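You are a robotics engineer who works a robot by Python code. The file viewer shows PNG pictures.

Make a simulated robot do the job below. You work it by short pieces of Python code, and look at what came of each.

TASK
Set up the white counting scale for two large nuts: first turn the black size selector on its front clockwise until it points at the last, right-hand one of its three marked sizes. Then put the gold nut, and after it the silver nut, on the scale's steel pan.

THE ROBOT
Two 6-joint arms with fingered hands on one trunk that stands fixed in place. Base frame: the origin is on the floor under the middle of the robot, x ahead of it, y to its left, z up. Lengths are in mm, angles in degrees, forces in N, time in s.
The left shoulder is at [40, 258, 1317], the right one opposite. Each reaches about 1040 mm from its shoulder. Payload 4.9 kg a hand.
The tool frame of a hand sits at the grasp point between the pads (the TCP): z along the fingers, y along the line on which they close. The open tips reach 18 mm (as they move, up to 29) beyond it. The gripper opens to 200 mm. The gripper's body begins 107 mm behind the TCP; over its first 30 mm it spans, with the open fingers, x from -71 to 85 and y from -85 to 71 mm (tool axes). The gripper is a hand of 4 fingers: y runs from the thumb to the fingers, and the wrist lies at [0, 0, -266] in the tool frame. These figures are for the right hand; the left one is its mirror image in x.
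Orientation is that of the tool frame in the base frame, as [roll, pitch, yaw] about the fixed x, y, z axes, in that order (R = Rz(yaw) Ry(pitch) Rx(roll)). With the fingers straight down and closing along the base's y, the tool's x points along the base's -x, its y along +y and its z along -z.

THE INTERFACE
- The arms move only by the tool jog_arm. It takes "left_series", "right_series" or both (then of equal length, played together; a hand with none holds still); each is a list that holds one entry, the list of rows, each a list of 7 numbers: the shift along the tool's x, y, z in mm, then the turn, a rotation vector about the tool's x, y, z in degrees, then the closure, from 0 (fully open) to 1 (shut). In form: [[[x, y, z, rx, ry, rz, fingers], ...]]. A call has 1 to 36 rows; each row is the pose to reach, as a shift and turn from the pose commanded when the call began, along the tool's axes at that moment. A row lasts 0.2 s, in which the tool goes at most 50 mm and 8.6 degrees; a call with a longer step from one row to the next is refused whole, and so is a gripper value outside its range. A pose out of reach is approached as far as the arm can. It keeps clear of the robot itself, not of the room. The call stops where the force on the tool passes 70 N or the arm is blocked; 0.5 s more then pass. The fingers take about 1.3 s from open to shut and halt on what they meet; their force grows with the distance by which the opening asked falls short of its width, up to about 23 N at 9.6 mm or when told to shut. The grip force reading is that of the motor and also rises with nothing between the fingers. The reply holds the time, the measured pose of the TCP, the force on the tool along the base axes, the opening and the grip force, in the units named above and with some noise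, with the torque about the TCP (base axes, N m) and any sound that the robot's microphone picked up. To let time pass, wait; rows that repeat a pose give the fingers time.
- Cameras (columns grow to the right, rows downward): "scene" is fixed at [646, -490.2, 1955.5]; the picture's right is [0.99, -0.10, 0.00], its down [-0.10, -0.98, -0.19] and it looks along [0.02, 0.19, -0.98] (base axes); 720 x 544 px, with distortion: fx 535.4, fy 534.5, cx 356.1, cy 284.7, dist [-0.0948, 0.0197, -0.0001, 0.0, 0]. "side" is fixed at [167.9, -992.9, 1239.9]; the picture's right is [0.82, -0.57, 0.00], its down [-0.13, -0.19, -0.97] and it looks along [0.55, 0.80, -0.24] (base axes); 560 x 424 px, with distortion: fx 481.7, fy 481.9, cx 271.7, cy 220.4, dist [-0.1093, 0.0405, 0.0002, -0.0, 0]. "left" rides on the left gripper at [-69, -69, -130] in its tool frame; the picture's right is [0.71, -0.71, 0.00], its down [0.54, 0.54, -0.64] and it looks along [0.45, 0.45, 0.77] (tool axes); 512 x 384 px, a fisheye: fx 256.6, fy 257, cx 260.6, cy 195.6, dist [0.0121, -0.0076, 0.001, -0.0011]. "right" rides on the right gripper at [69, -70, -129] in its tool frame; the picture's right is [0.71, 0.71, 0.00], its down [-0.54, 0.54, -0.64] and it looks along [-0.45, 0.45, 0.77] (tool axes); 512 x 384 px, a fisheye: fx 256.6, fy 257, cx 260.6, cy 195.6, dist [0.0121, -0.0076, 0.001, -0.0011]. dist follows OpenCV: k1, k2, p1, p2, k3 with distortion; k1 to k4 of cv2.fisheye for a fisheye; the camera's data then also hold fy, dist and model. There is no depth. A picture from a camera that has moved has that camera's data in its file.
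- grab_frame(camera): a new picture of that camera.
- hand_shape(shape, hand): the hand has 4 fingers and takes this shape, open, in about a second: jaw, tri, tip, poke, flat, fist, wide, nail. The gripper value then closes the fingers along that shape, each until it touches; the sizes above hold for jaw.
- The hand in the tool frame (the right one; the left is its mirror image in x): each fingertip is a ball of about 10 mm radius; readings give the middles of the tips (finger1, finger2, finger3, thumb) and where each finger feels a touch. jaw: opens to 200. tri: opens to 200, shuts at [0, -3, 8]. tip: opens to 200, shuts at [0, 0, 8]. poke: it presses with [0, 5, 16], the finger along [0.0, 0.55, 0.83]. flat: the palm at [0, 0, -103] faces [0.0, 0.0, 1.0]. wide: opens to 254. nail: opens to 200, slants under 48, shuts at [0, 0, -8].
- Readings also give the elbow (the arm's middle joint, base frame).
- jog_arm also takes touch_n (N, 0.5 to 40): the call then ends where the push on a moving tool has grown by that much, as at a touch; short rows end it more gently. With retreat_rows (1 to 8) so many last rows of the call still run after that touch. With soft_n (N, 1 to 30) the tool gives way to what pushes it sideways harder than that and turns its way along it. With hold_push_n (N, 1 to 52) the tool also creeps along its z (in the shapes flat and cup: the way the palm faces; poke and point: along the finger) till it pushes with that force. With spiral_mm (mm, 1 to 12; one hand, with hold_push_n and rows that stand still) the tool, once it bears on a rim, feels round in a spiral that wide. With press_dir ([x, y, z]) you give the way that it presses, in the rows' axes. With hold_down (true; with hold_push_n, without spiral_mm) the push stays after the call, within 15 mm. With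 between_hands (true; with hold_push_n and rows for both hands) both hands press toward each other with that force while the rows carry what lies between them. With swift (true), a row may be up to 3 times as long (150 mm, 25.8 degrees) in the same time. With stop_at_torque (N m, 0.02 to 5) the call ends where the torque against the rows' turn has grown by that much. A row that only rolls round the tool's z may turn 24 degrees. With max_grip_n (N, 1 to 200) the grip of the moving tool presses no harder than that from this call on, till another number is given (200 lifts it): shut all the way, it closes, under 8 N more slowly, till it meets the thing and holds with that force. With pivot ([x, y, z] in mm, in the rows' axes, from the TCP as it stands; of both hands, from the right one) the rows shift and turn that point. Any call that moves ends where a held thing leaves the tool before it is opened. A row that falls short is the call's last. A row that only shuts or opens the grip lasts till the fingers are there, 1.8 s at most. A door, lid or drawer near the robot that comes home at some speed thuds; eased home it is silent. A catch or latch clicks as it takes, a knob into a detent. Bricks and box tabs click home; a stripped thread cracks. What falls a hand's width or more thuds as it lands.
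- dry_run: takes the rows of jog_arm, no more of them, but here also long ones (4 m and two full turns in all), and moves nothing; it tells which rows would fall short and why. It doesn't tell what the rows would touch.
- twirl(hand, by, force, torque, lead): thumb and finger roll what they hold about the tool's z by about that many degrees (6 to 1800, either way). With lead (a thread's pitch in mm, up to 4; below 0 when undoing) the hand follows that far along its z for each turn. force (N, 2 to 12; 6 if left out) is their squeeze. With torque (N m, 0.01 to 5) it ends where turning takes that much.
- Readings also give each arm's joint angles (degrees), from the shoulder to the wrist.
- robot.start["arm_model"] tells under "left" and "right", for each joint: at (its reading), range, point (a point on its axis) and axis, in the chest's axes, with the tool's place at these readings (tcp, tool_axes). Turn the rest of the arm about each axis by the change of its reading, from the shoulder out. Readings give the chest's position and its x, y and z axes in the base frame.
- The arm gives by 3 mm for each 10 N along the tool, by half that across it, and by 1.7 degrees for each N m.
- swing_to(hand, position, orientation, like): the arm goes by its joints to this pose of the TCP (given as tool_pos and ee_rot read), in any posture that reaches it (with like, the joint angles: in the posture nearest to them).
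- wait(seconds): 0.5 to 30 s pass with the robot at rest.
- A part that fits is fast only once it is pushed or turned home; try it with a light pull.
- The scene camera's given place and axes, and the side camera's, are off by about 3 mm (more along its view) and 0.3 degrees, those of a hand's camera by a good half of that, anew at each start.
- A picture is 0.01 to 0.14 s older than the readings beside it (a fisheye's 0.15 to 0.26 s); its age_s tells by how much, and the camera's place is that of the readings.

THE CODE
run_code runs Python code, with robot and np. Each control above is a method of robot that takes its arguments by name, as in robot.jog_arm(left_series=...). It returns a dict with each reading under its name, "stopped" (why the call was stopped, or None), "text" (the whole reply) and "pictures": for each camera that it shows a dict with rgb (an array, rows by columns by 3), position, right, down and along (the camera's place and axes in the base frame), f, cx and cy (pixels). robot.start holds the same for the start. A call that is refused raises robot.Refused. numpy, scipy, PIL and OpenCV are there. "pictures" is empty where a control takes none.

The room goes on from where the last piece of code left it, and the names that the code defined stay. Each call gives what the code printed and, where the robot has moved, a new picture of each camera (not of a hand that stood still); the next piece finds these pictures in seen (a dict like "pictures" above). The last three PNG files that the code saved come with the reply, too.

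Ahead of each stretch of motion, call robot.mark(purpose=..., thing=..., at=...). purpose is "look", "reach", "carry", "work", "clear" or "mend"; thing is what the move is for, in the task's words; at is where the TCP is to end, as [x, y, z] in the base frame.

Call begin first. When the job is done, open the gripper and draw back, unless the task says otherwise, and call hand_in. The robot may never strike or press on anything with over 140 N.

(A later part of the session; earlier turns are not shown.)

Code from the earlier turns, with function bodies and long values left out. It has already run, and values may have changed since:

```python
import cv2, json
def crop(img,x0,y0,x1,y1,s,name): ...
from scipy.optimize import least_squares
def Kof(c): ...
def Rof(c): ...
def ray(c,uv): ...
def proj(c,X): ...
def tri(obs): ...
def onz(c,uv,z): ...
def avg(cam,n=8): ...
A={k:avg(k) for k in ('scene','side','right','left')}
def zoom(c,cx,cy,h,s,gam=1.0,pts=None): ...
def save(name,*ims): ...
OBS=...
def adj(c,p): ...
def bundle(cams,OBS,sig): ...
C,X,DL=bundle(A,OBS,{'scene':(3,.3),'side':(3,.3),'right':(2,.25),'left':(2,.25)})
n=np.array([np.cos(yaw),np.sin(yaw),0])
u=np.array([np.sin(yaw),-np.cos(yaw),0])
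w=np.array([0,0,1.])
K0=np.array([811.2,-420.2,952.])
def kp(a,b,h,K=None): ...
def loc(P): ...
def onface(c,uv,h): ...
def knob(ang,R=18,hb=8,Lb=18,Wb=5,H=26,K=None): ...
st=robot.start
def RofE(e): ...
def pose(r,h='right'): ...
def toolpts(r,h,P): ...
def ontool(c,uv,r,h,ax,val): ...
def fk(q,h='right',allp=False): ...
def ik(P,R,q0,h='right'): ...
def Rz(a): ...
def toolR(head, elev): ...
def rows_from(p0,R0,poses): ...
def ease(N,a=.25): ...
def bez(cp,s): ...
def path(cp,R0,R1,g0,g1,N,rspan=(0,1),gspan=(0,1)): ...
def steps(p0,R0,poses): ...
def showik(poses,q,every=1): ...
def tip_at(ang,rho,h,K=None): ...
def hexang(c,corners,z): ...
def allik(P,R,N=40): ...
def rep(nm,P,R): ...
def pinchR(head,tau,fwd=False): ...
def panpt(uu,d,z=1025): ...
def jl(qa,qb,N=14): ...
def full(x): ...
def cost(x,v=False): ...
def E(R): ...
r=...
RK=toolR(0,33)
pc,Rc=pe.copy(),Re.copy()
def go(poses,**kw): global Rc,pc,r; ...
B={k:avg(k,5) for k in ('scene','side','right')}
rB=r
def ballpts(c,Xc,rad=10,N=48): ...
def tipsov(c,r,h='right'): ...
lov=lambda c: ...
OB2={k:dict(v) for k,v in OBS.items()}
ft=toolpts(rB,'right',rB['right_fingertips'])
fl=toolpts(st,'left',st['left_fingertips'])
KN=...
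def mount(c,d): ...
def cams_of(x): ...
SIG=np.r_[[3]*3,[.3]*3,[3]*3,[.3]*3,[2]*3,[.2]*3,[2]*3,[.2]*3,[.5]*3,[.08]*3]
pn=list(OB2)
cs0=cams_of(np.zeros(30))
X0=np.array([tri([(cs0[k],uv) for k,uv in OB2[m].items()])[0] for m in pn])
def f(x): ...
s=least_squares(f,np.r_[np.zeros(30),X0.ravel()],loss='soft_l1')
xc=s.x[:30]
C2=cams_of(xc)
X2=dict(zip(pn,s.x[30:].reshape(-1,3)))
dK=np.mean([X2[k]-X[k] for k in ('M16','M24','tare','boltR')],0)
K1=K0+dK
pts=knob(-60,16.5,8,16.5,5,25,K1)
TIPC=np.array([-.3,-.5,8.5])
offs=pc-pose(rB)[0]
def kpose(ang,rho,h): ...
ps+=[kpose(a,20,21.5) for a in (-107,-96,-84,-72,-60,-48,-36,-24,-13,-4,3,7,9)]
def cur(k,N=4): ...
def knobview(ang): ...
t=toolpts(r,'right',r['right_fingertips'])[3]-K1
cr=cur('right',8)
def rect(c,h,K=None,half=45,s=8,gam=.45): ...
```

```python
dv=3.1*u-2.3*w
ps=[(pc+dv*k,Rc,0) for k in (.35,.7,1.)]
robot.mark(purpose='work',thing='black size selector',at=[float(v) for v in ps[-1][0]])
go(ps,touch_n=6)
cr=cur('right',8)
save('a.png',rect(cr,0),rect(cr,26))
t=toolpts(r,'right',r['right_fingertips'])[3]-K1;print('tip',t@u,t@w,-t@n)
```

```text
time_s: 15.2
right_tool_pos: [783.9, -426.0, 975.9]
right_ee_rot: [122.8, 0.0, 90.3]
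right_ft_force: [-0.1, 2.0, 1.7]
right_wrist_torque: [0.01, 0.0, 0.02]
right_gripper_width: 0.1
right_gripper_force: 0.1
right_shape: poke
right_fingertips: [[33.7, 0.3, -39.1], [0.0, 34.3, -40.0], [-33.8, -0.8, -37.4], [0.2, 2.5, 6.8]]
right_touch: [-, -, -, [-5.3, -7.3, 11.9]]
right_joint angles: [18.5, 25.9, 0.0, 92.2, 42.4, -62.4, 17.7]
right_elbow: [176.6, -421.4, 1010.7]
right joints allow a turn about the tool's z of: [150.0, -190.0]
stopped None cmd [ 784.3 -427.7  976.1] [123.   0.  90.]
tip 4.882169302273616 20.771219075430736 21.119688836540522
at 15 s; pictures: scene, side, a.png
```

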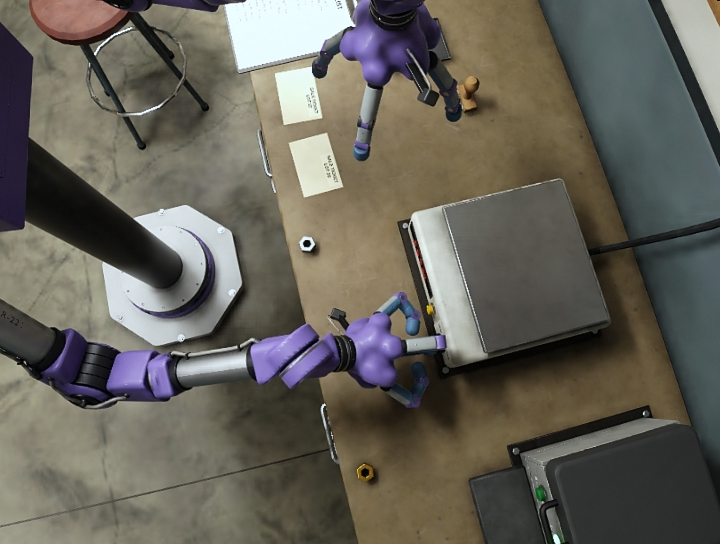

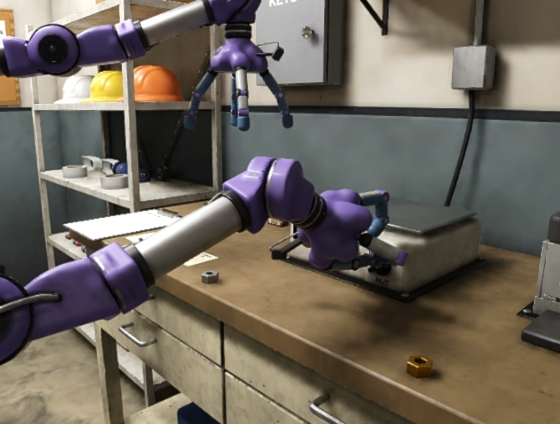

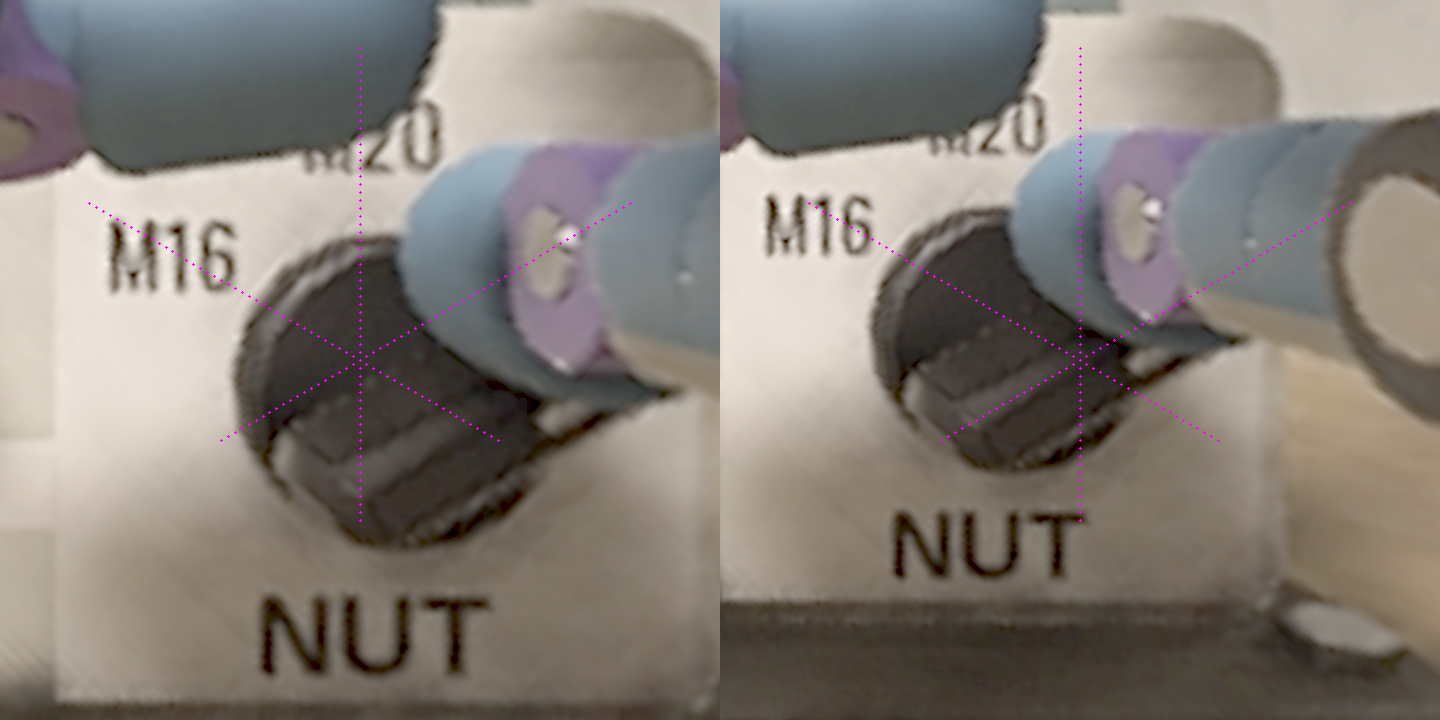

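```python
BENCH=901.3
def seg(a,b,rad,N=6): return [(*(np.array(a,float)*(1-t)+np.array(b,float)*t),rad) for t in np.linspace(0,1,N)]
def finger(dirv,chain,rad=11.5):
    P3=[np.array([dirv[0]*a,dirv[1]*a,z]) for a,z in chain];o=[]
    for a,b in zip(P3,P3[1:]): o+=seg(a,b,rad)
    return o
DIRS=[(1,0),(0,1),(-1,0),(0,-1)]
BODY=[(48*np.cos(t),48*np.sin(t),-125,24) for t in np.arange(8)*np.pi/4]+seg((0,0,-150),(0,0,-290),48)+[(74,-75,-135,20)]
curl=[(55,-112),(89,-52),(54,-28),(34,-39)]
HP=np.array(BODY+sum([finger(d,curl) for d in DIRS[:3]],[])+finger(DIRS[3],[(55,-112),(37,-45),(13,-11),(0,8)],10))
def boxd(q,lo,hi):
    d=np.maximum(np.maximum(lo-q,q-hi),0);return np.linalg.norm(d,axis=1)
BOX={'bench':([-900,-400,-450],[900,BENCH-K1[2],244]),'body':([-250,-52,-300],[50,45,0]),'pan':([-239,45,-297],[39,61,-58]),
     'knob':([-17,-17,0],[17,17,26]),'tare':([-75,0,0],[-55,18,13]),'device':([215,-52,-400],[600,160,-70]),'tray':([230,-52,-80],[500,-20,25])}
def clear(H,p,R):
    W=p+H[:,:3]@R.T-K1;q=np.c_[W@u,W@w,-W@n]
    return {k:int(round((boxd(q,np.array(lo),np.array(hi))-H[:,3]).min())) for k,(lo,hi) in BOX.items()}
print('tray',loc(onz(C2['scene'],(470,478),920)),'dev',loc(onz(C2['scene'],(510,446),904)))
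GOLD=X2['gold'].copy();SILV=X2['silver'].copy()
RG_=pinchR(-30,25)
hov=np.array([GOLD[0],GOLD[1],BENCH+11.5])-8*RG_[:,2]+np.array([0,0,55])-35*RG_[:,2]
up=-0.5*u+0.87*w
p1=pc+4*up-3*n
ps=[(p1,Rc,0),(p1-12*n+2*up,Rc,0)]
p2=ps[-1][0]
ps+=path([p2,p2-75*n+[0,0,15],hov+[0,70,25],hov],Rc,RG_,0,0,13,rspan=(.06,1))
print(steps(pc,Rc,ps));showik(ps,r['right_joint angles'],3)
for p,R,g in ps[::2]: print(p,clear(HP,p,R))
print(robot.dry_run(right_series=[rows_from(pc,Rc,ps)])['text'])
```

```text
tray [255.2 -32.   11.4] dev [221. -48. -82.]
(np.float64(26.3966533202565), np.float64(7.7677279643995885))
0 [ 781.1 -426.1  979.6] q [ 18.3  26.   93.1  42.1 -63.4  18.9] err 0.0 elbow [ 176.2 -421.5 1008.7] wrist [ 558.3 -426.2 1124.3]
3 [ 750.7 -431.9  985.5] q [ 13.8  30.5  98.9  44.7 -64.6  22.2] err 0.0 elbow [ 148.5 -447.5 1012.6] wrist [ 529.1 -432.5 1132.1]
6 [ 692.7 -477.1 1002.2] q [ 12.3  44.9 103.2  63.2 -79.3  12.3] err 0.0 elbow [ 128.3 -521.3 1065.5] wrist [ 505.2 -479.5 1190.3]
9 [ 651.  -543.1 1013.9] q [ 14.4  54.3 100.4  76.5 -92.9  -2.7] err 0.0 elbow [ 126.  -561.  1114.1] wrist [ 504.9 -528.7 1235.4]
12 [ 628.2 -615.  1011.8] q [  19.5   54.3   93.3   78.  -106.6  -20.9] err 0.0 elbow [ 143.7 -561.1 1122.8] wrist [ 521.7 -568.9 1250.9]
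14 [ 626.8 -633.7 1006.8] q [  21.3   52.8   90.7   75.8 -109.3  -26.6] err 0.0 elbow [ 152.4 -555.4 1118.8] wrist [ 529.7 -577.6 1247.6]
[ 781.1 -426.1  979.6] {'bench': 62, 'body': 14, 'pan': 75, 'knob': -5, 'tare': 29, 'device': 192, 'tray': 162}
[ 763.6 -427.9  982.5] {'bench': 65, 'body': 32, 'pan': 92, 'knob': 8, 'tare': 46, 'device': 206, 'tray': 171}
[ 730.6 -442.4  990.7] {'bench': 75, 'body': 67, 'pan': 124, 'knob': 43, 'tare': 83, 'device': 221, 'tray': 184}
[ 692.7 -477.1 1002.2] {'bench': 85, 'body': 110, 'pan': 159, 'knob': 91, 'tare': 137, 'device': 229, 'tray': 195}
[ 663.1 -519.8 1011. ] {'bench': 93, 'body': 139, 'pan': 189, 'knob': 136, 'tare': 175, 'device': 232, 'tray': 198}
[ 640.8 -567.4 1015.4] {'bench': 97, 'body': 162, 'pan': 210, 'knob': 163, 'tare': 201, 'device': 232, 'tray': 197}
[ 628.2 -615.  1011.8] {'bench': 93, 'body': 176, 'pan': 228, 'knob': 176, 'tare': 222, 'device': 229, 'tray': 194}
[ 626.8 -633.7 1006.8] {'bench': 88, 'body': 180, 'pan': 234, 'knob': 180, 'tare': 230, 'device': 226, 'tray': 190}
every row is in reach
right fingertips at the last pose, as now bent (base frame): [[586.0, -610.0, 1028.0], [630.0, -596.0, 1042.0], [640.0, -641.0, 1056.0], [630.0, -634.0, 1000.0]]
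at 15 s; pictures: scene, side
```

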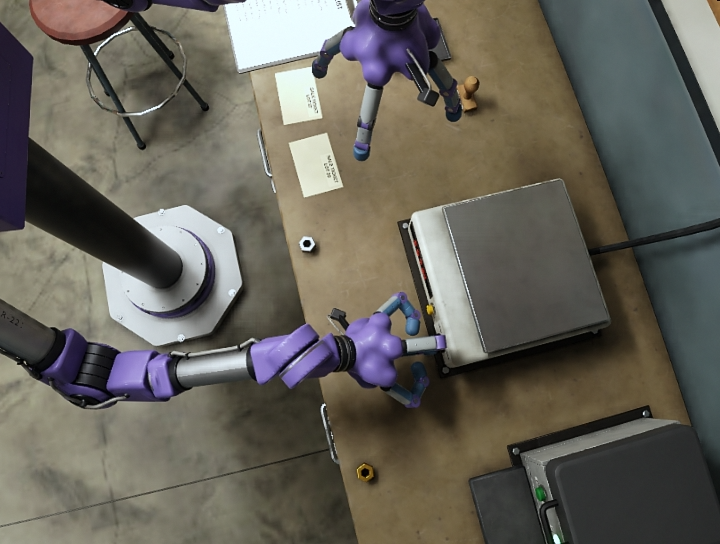

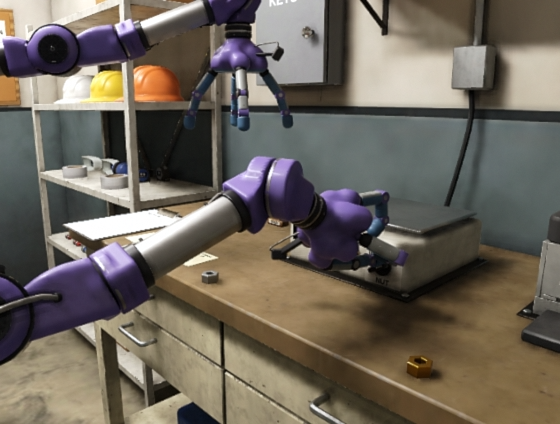

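```python
robot.mark(purpose='reach',thing='gold nut',at=[float(v) for v in hov])
go(ps)
r=robot.hand_shape(shape='tip',hand='right')
def show(r): print('\n'.join(l for l in r['text'].split('\n') if not l.startswith(('left_','chest'))))
show(r)
cr,cs,cc=cur('right'),cur('side'),cur('scene')
def hexpts(Cn,a0,top,hh=16,R=17.4):
    o=[];cor=[np.array([Cn[0]+R*np.cos(np.radians(a0+60*k)),Cn[1]+R*np.sin(np.radians(a0+60*k)),top]) for k in range(7)]
    for a,b in zip(cor,cor[1:]):
        o+=[a+(b-a)*t for t in np.linspace(0,1,6)]+[a-[0,0,hh*t] for t in np.linspace(0,1,6)]
    return np.array(o)
uv=proj(cr,GOLD)[0]
save('a.png',zoom(cr,uv[0],uv[1],36,8,.6,hexpts(GOLD,30,GOLD[2])),zoom(cs,382,265,24,12,.45),zoom(cc,436,344,24,12,.45,knob(60,16.5,8,16.5,5,25,K1)))
```

```text
time_s: 18.6
right_tool_pos: [626.6, -633.8, 1008.9]
right_ee_rot: [179.9, 24.7, 150.0]
right_ft_force: [-0.2, 0.0, -0.8]
right_wrist_torque: [0.02, 0.04, -0.02]
right_gripper_width: 0.1
right_gripper_force: 0.2
right_shape: poke
right_fingertips: [[33.7, 0.3, -39.1], [0.0, 34.3, -40.0], [-33.8, -0.8, -37.4], [-0.6, 0.3, 7.1]]
right_joint angles: [21.5, 52.9, 0.0, 90.5, 76.1, -109.5, -26.6]
right_elbow: [156.4, -557.9, 1116.7]
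right joints allow a turn about the tool's z of: [190.0, -140.0]
stopped None cmd [ 626.8 -633.7 1006.8] [180.  25. 150.]
time_s: 19.6
right_tool_pos: [626.4, -633.7, 1008.5]
right_ee_rot: [180.0, 24.9, 149.9]
right_ft_force: [-0.6, 0.8, 0.5]
right_wrist_torque: [0.0, 0.01, -0.01]
right_gripper_width: 192.9
right_gripper_force: 0.0
right_shape: tip
right_fingertips: [[142.9, 0.6, -10.0], [0.2, 104.7, 9.7], [-139.2, -0.2, -8.6], [0.2, -107.4, 9.6]]
right_joint angles: [21.4, 52.9, 0.0, 90.6, 76.0, -109.5, -26.5]
right_elbow: [156.4, -557.9, 1116.7]
at 20 s; pictures: scene, right, side, a.png
```

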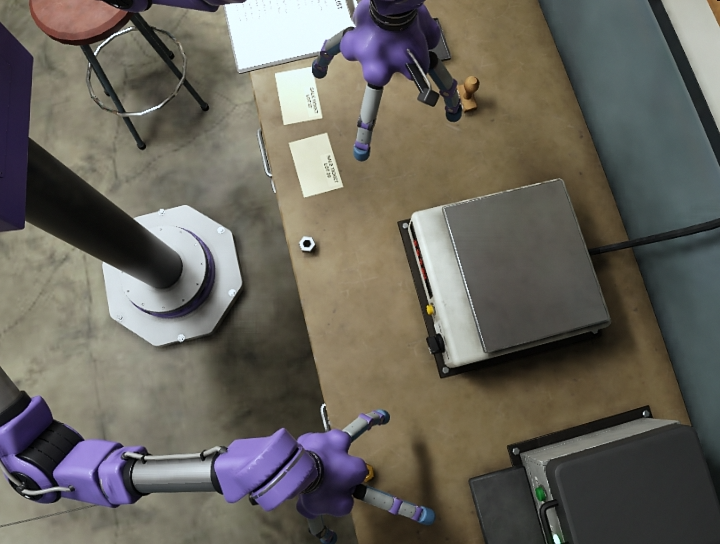

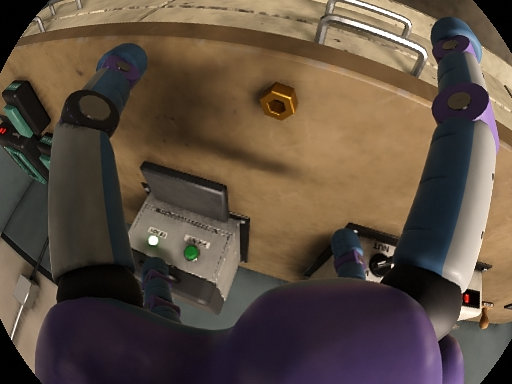

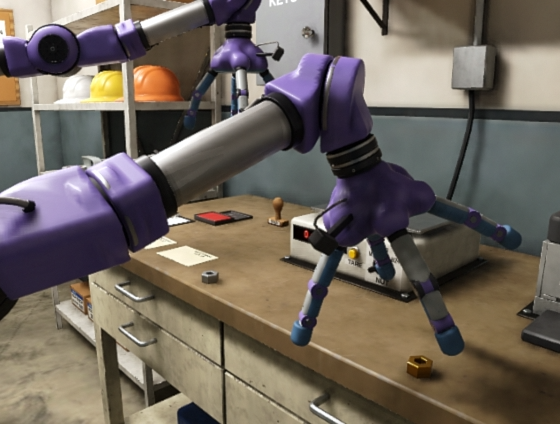

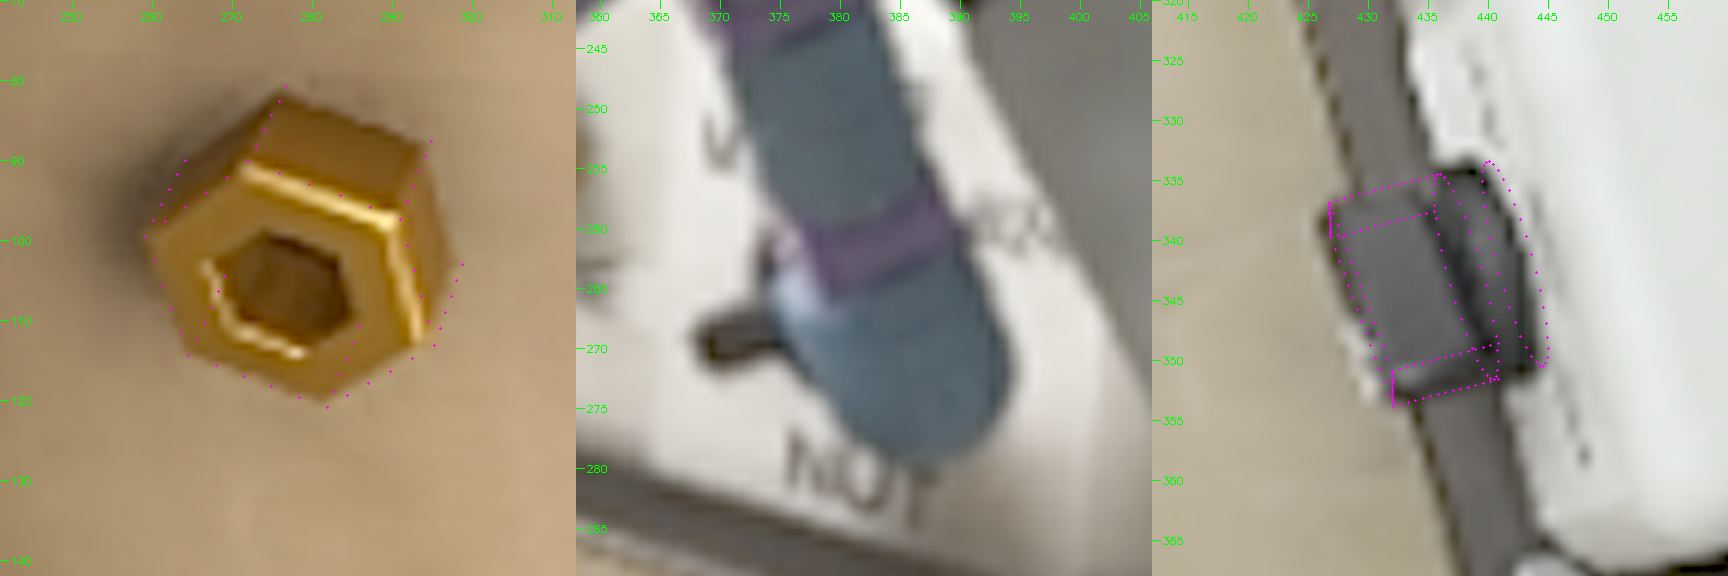

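```python
save('a.png',rect(cr,0),rect(cr,26))
# handle bar: intersect planes seen from scene and hand cameras
def plane(c,a,b):
    nn=np.cross(ray(c,a),ray(c,b));nn/=np.linalg.norm(nn);return nn,nn@c['position']
nn,dd=plane(cr,(335,17),(422,48))
for uv in [(323,410),(334,458)]:
    d=ray(cc,uv);Pp=cc['position']+d*(dd-nn@cc['position'])/(nn@d);print('handle',Pp,loc(Pp))
tipw=np.array([GOLD[0],GOLD[1],BENCH+11.5])
fb=tipw+RG_@np.array([146,0,-22]);print('rear tip',fb,loc(fb))
save('b.png',zoom(cr,375,62,62,7,.7),zoom(dict(cc,rgb=B['scene']['rgb']),335,435,31,14,.7))
```

```text
handle [ 567.2 -524.5  800.4] [  68.  -151.6  256.5]
handle [ 581.2 -624.9  804.4] [ 169.3 -147.6  257.1]
rear tip [ 519.9 -572.   871. ] [108.2 -81.  310.2]
at 20 s; pictures: a.png, b.png
```

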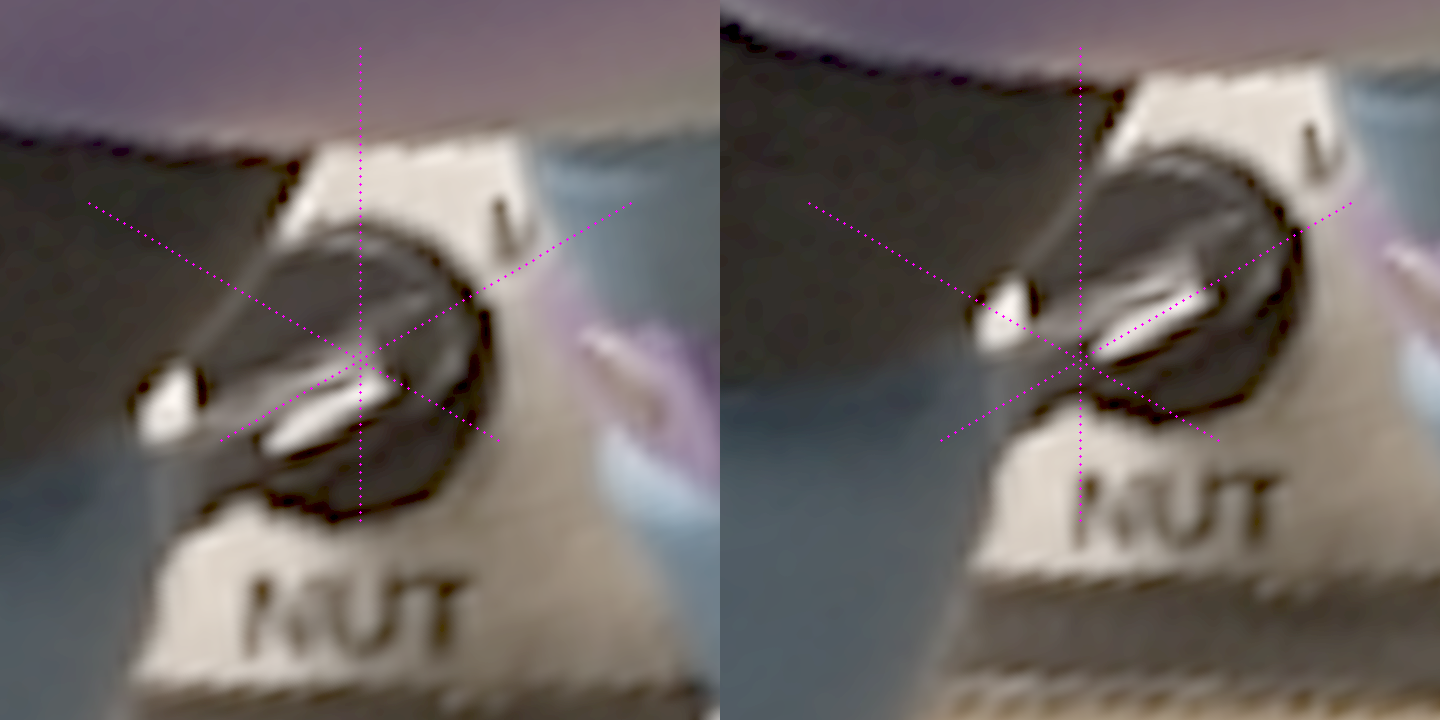

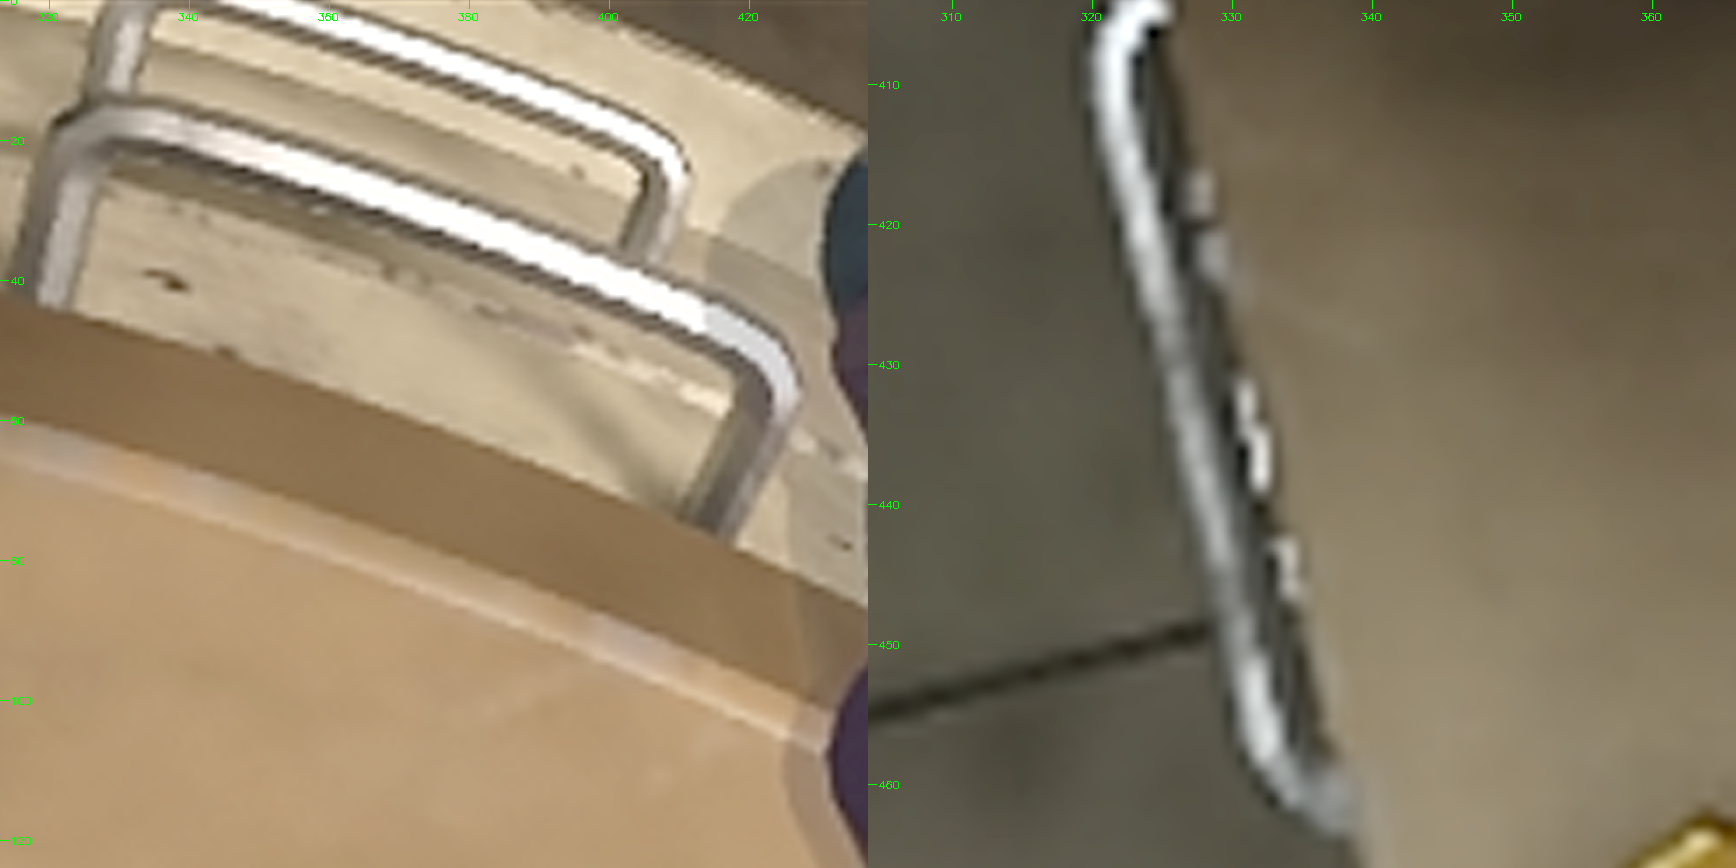

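```python
offs=pc-pose(r)[0]
g1=tipw-8*RG_[:,2]+np.array([0,0,26])+offs
ps=path([pc,(pc+g1)/2+[4,-2,4],g1],Rc,RG_,0,.76,7,gspan=(0,.9))
ps=[(p,R,min(.76,.135*(i+1))) for i,(p,R,g) in enumerate(ps)]
robot.mark(purpose='reach',thing='gold nut',at=[float(v) for v in g1])
go(ps)
def nutview(Cn,a0):
    cr,cs=cur('right'),cur('side');uv=proj(cr,Cn)[0];us=proj(cs,Cn)[0];hp=hexpts(Cn,a0,Cn[2])
    save('a.png',zoom(cr,uv[0],uv[1]+10,60,6,.6,np.vstack([hp,tipsov(cr,r)])),zoom(cs,us[0],us[1]-10,45,8,.6,np.vstack([hp,tipsov(cs,r)])))
    t=toolpts(r,'right',r['right_fingertips']);print('tips',t.round(1).tolist(),'mid',(t[1]+t[3])/2,'nut',Cn)
    return cr
cr=nutview(GOLD,30)
```

```text
time_s: 21.6
right_tool_pos: [639.1, -640.6, 944.4]
right_ee_rot: [180.0, 24.9, 149.9]
right_ft_force: [-0.7, 0.4, -0.5]
right_wrist_torque: [0.03, 0.0, -0.02]
right_gripper_width: 87.8
right_gripper_force: 0.0
right_shape: tip
right_fingertips: [[145.7, 0.1, -13.1], [-0.2, 47.1, 7.9], [-146.1, -0.1, -14.0], [0.2, -61.2, 7.8]]
right_joint angles: [20.3, 47.7, 0.0, 84.7, 67.2, -101.4, -33.6]
right_elbow: [157.8, -532.9, 1089.7]
right joints allow a turn about the tool's z of: [200.0, -130.0]
stopped None cmd [ 640.  -641.2  944.3] [180.  25. 150.]
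tips [[520.0, -571.5, 894.9], [665.8, -601.6, 937.3], [748.6, -704.2, 1018.6], [611.1, -695.1, 937.2]] mid [ 638.4 -648.4  937.3] nut [ 642.5 -642.8  917.8]
at 22 s; pictures: scene, right, side, a.png
```

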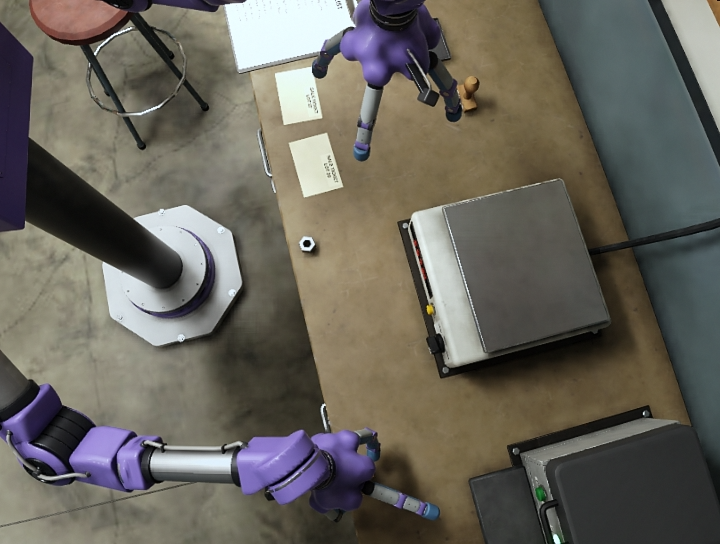

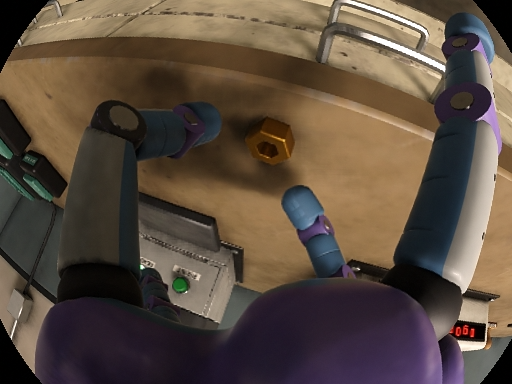

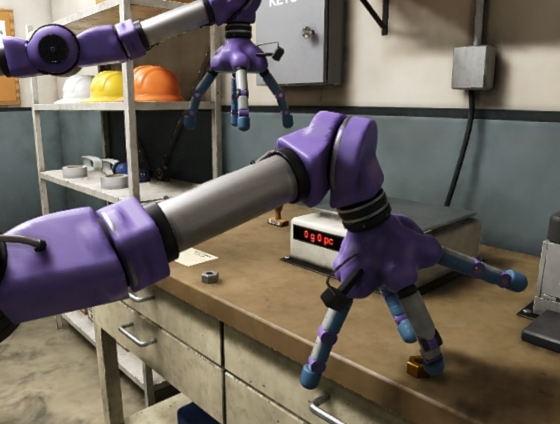

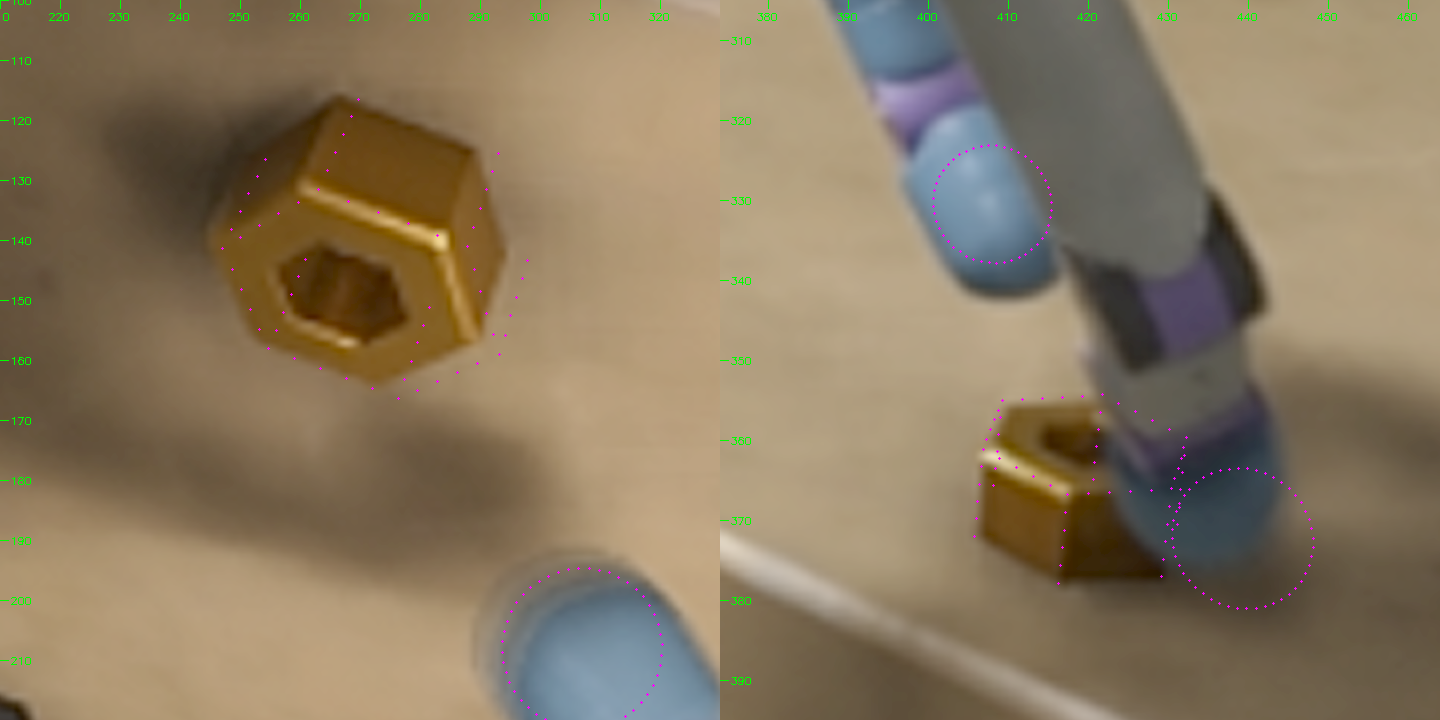

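```python
g=robot.grab_frame(camera='right');print(g['text'])
if 'right_fingertips' in g: r=g
cr=nutview(GOLD,30)
print(cr['position'])
```

```text
taken
tips [[520.0, -571.5, 894.9], [665.8, -601.6, 937.3], [748.6, -704.2, 1018.6], [611.1, -695.1, 937.2]] mid [ 638.4 -648.4  937.3] nut [ 642.5 -642.8  917.8]
[ 504.4 -642.8 1035.4]
at 22 s; pictures: a.png
```

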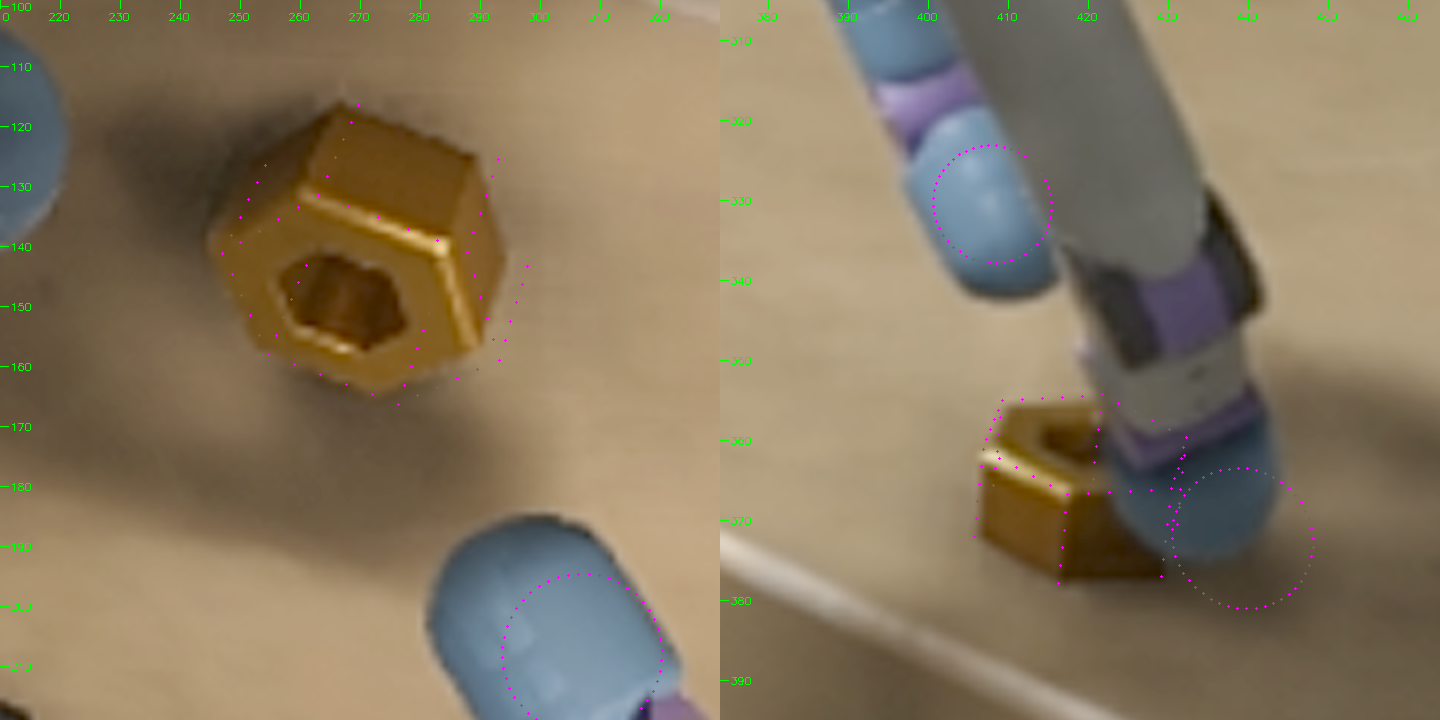

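```python
import re
def tipsnow(g=0):
    d=robot.dry_run(right_series=[[[0,0,0,0,0,0,g]]]);t=d['text']
    T=np.array(json.loads(re.search(r'\[\[.*\]\]',t).group(0)));return T,d
T,d=tipsnow(.76);print(d['text'],list(d.keys()));print((T-pc)@Rc)
print(ontool(cr,(298,201),r,'right',2,8),ontool(cr,(200,123),r,'right',2,8))
print('nut from hand cam',onz(cr,(267,148.6),GOLD[2]))
```

```text
every row is in reach
right fingertips at the last pose, as now bent (base frame): [[521.0, -572.0, 894.0], [660.0, -613.0, 937.0], [750.0, -705.0, 1018.0], [623.0, -677.0, 937.0]] ['stopped', 'text', 'every row is in reach', 'right fingertips at the last pose, as now bent (base frame)', 'pictures']
[[ 146.     0.4  -12.6]
 [   0.2   34.4    8. ]
 [-146.4   -0.3  -13. ]
 [   0.2  -39.5    8. ]]
[-0.6 36.9  8. ] [ -1.9 -51.3   8. ]
nut from hand cam [ 642.4 -645.2  917.8]
at 22 s; pictures: scene, side
```

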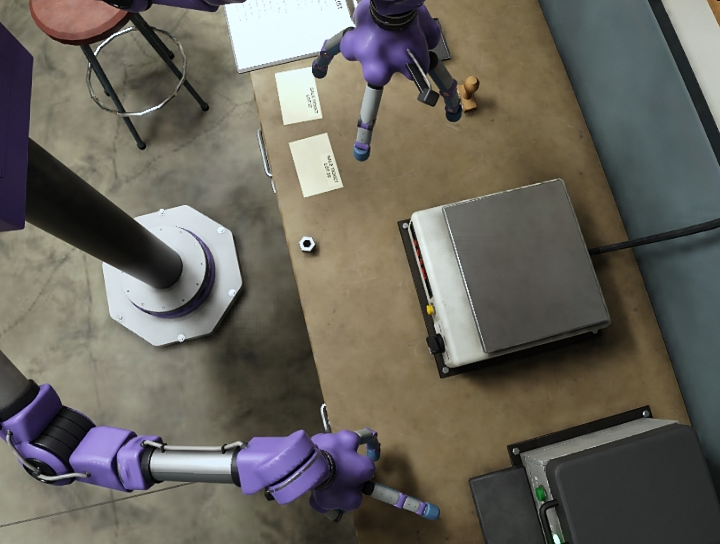

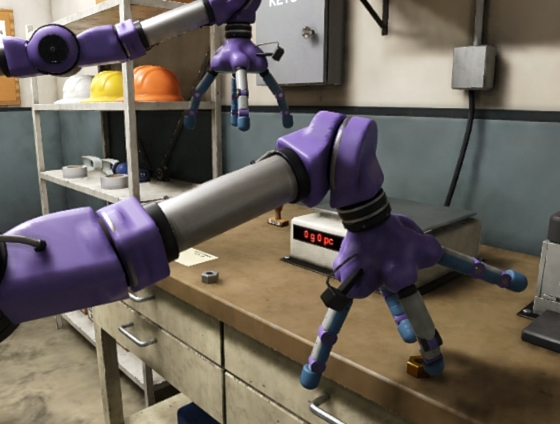

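```python
GOLD=np.array([642.4,-644.5,917.8])
pm,Rm=pose(r);offs=pc-pm
g2=np.array([GOLD[0],GOLD[1],BENCH+11.6])-8*RG_[:,2]+offs*[.7,.7,1]
ps=[(pc+(g2-pc)*np.array([min(1,k*1.8),min(1,k*1.8),k]),Rc,.76) for k in (.2,.4,.6,.8,.94,1.)]
robot.mark(purpose='reach',thing='gold nut',at=[float(v) for v in g2])
go(ps,touch_n=4)
if r['stopped'] is None:
    go([(pc,Rc,1.)],max_grip_n=12)
cr=nutview(GOLD,30)
```

```text
time_s: 23.8
right_tool_pos: [640.3, -643.4, 920.1]
right_ee_rot: [180.0, 24.9, 149.9]
right_ft_force: [0.7, -0.4, -0.5]
right_wrist_torque: [-0.03, -0.02, 0.03]
right_gripper_width: 47.4
right_gripper_force: 0.1
right_shape: tip
right_fingertips: [[145.7, 0.1, -13.1], [-0.5, 33.0, 8.1], [-146.1, -0.1, -14.0], [-0.4, -34.1, 8.2]]
right_joint angles: [19.2, 46.5, 0.0, 83.1, 64.7, -98.1, -35.7]
right_elbow: [153.8, -529.9, 1084.8]
right joints allow a turn about the tool's z of: [200.0, -130.0]
stopped None cmd [ 640.1 -643.2  920.1] [180.  25. 150.]
time_s: 25.5
right_tool_pos: [640.5, -643.4, 919.9]
right_ee_rot: [180.0, 24.9, 149.9]
right_ft_force: [-0.3, -0.4, -0.1]
right_mean force: [-0.05, 0.15, 0.18]
right_wrist_torque: [0.01, -0.01, 0.01]
right_gripper_width: 25.9
right_gripper_force: 12.2
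right_shape: tip
right_fingertips: [[130.4, 0.0, -2.8], [-0.7, 23.0, 8.4], [-131.1, 0.7, -2.4], [0.5, -20.0, 8.3]]
right_touch: [-, [-0.7, 17.0, 7.6], -, [0.0, -13.9, 7.6]]
right_joint angles: [19.2, 46.5, 0.0, 83.1, 64.7, -98.1, -35.7]
right_elbow: [153.8, -529.9, 1084.8]
right joints allow a turn about the tool's z of: [200.0, -130.0]
stopped None cmd [ 640.1 -643.2  920.1] [180.  25. 150.]
tips [[537.2, -583.5, 867.5], [655.6, -625.6, 912.6], [742.9, -701.9, 977.3], [633.1, -662.2, 912.2]] mid [ 644.4 -643.9  912.4] nut [ 642.4 -644.5  917.8]
at 25 s; pictures: scene, right, side, a.png
```

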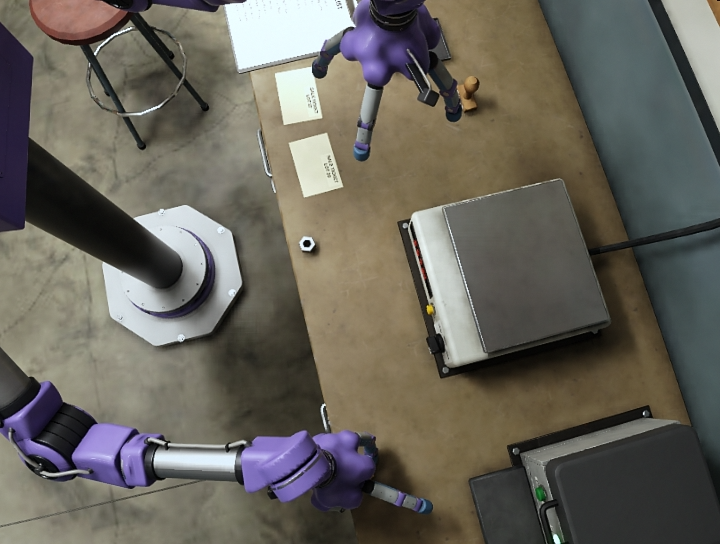

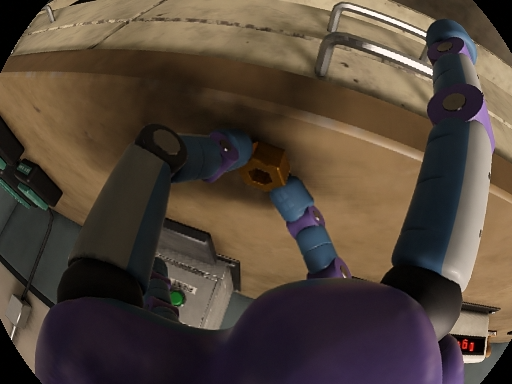

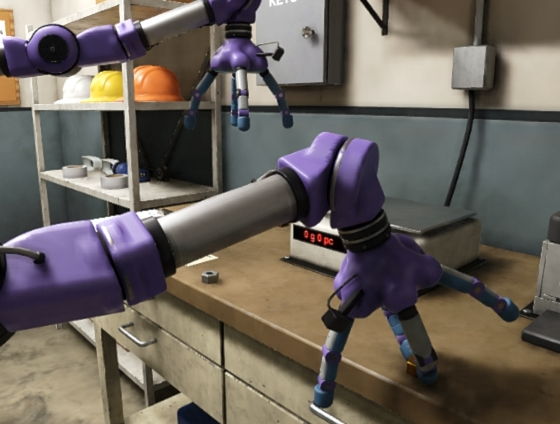

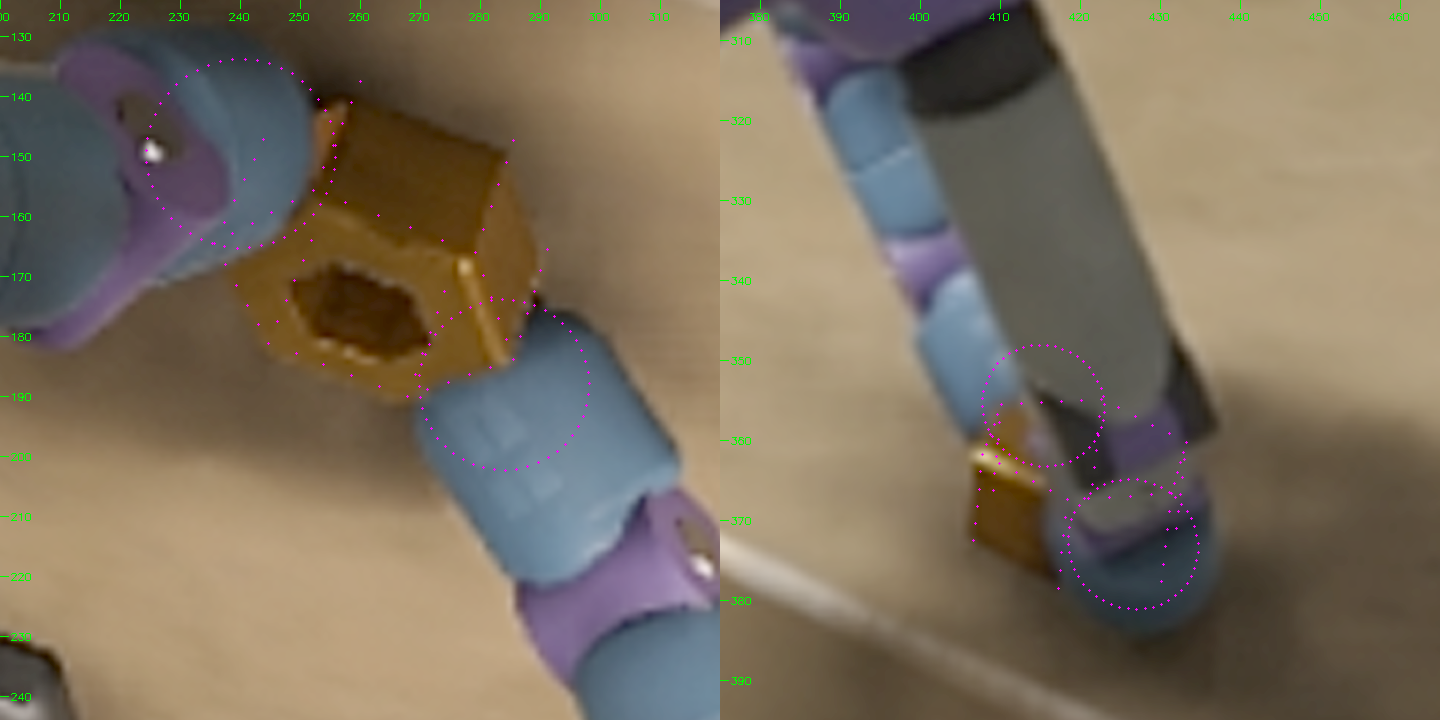

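```python
import time
for _ in range(2):
    T,d=tipsnow(1.);print(((T-pc)@Rc).round(1).tolist());time.sleep(1)
```

```text
[[130.7, 0.6, -2.4], [0.0, 24.1, 7.8], [-130.7, 0.0, -1.9], [0.1, -19.8, 7.8]]
[[130.7, 0.6, -2.4], [0.0, 24.1, 7.8], [-130.7, 0.0, -1.9], [0.1, -19.8, 7.8]]
at 25 s; pictures: scene, side
```

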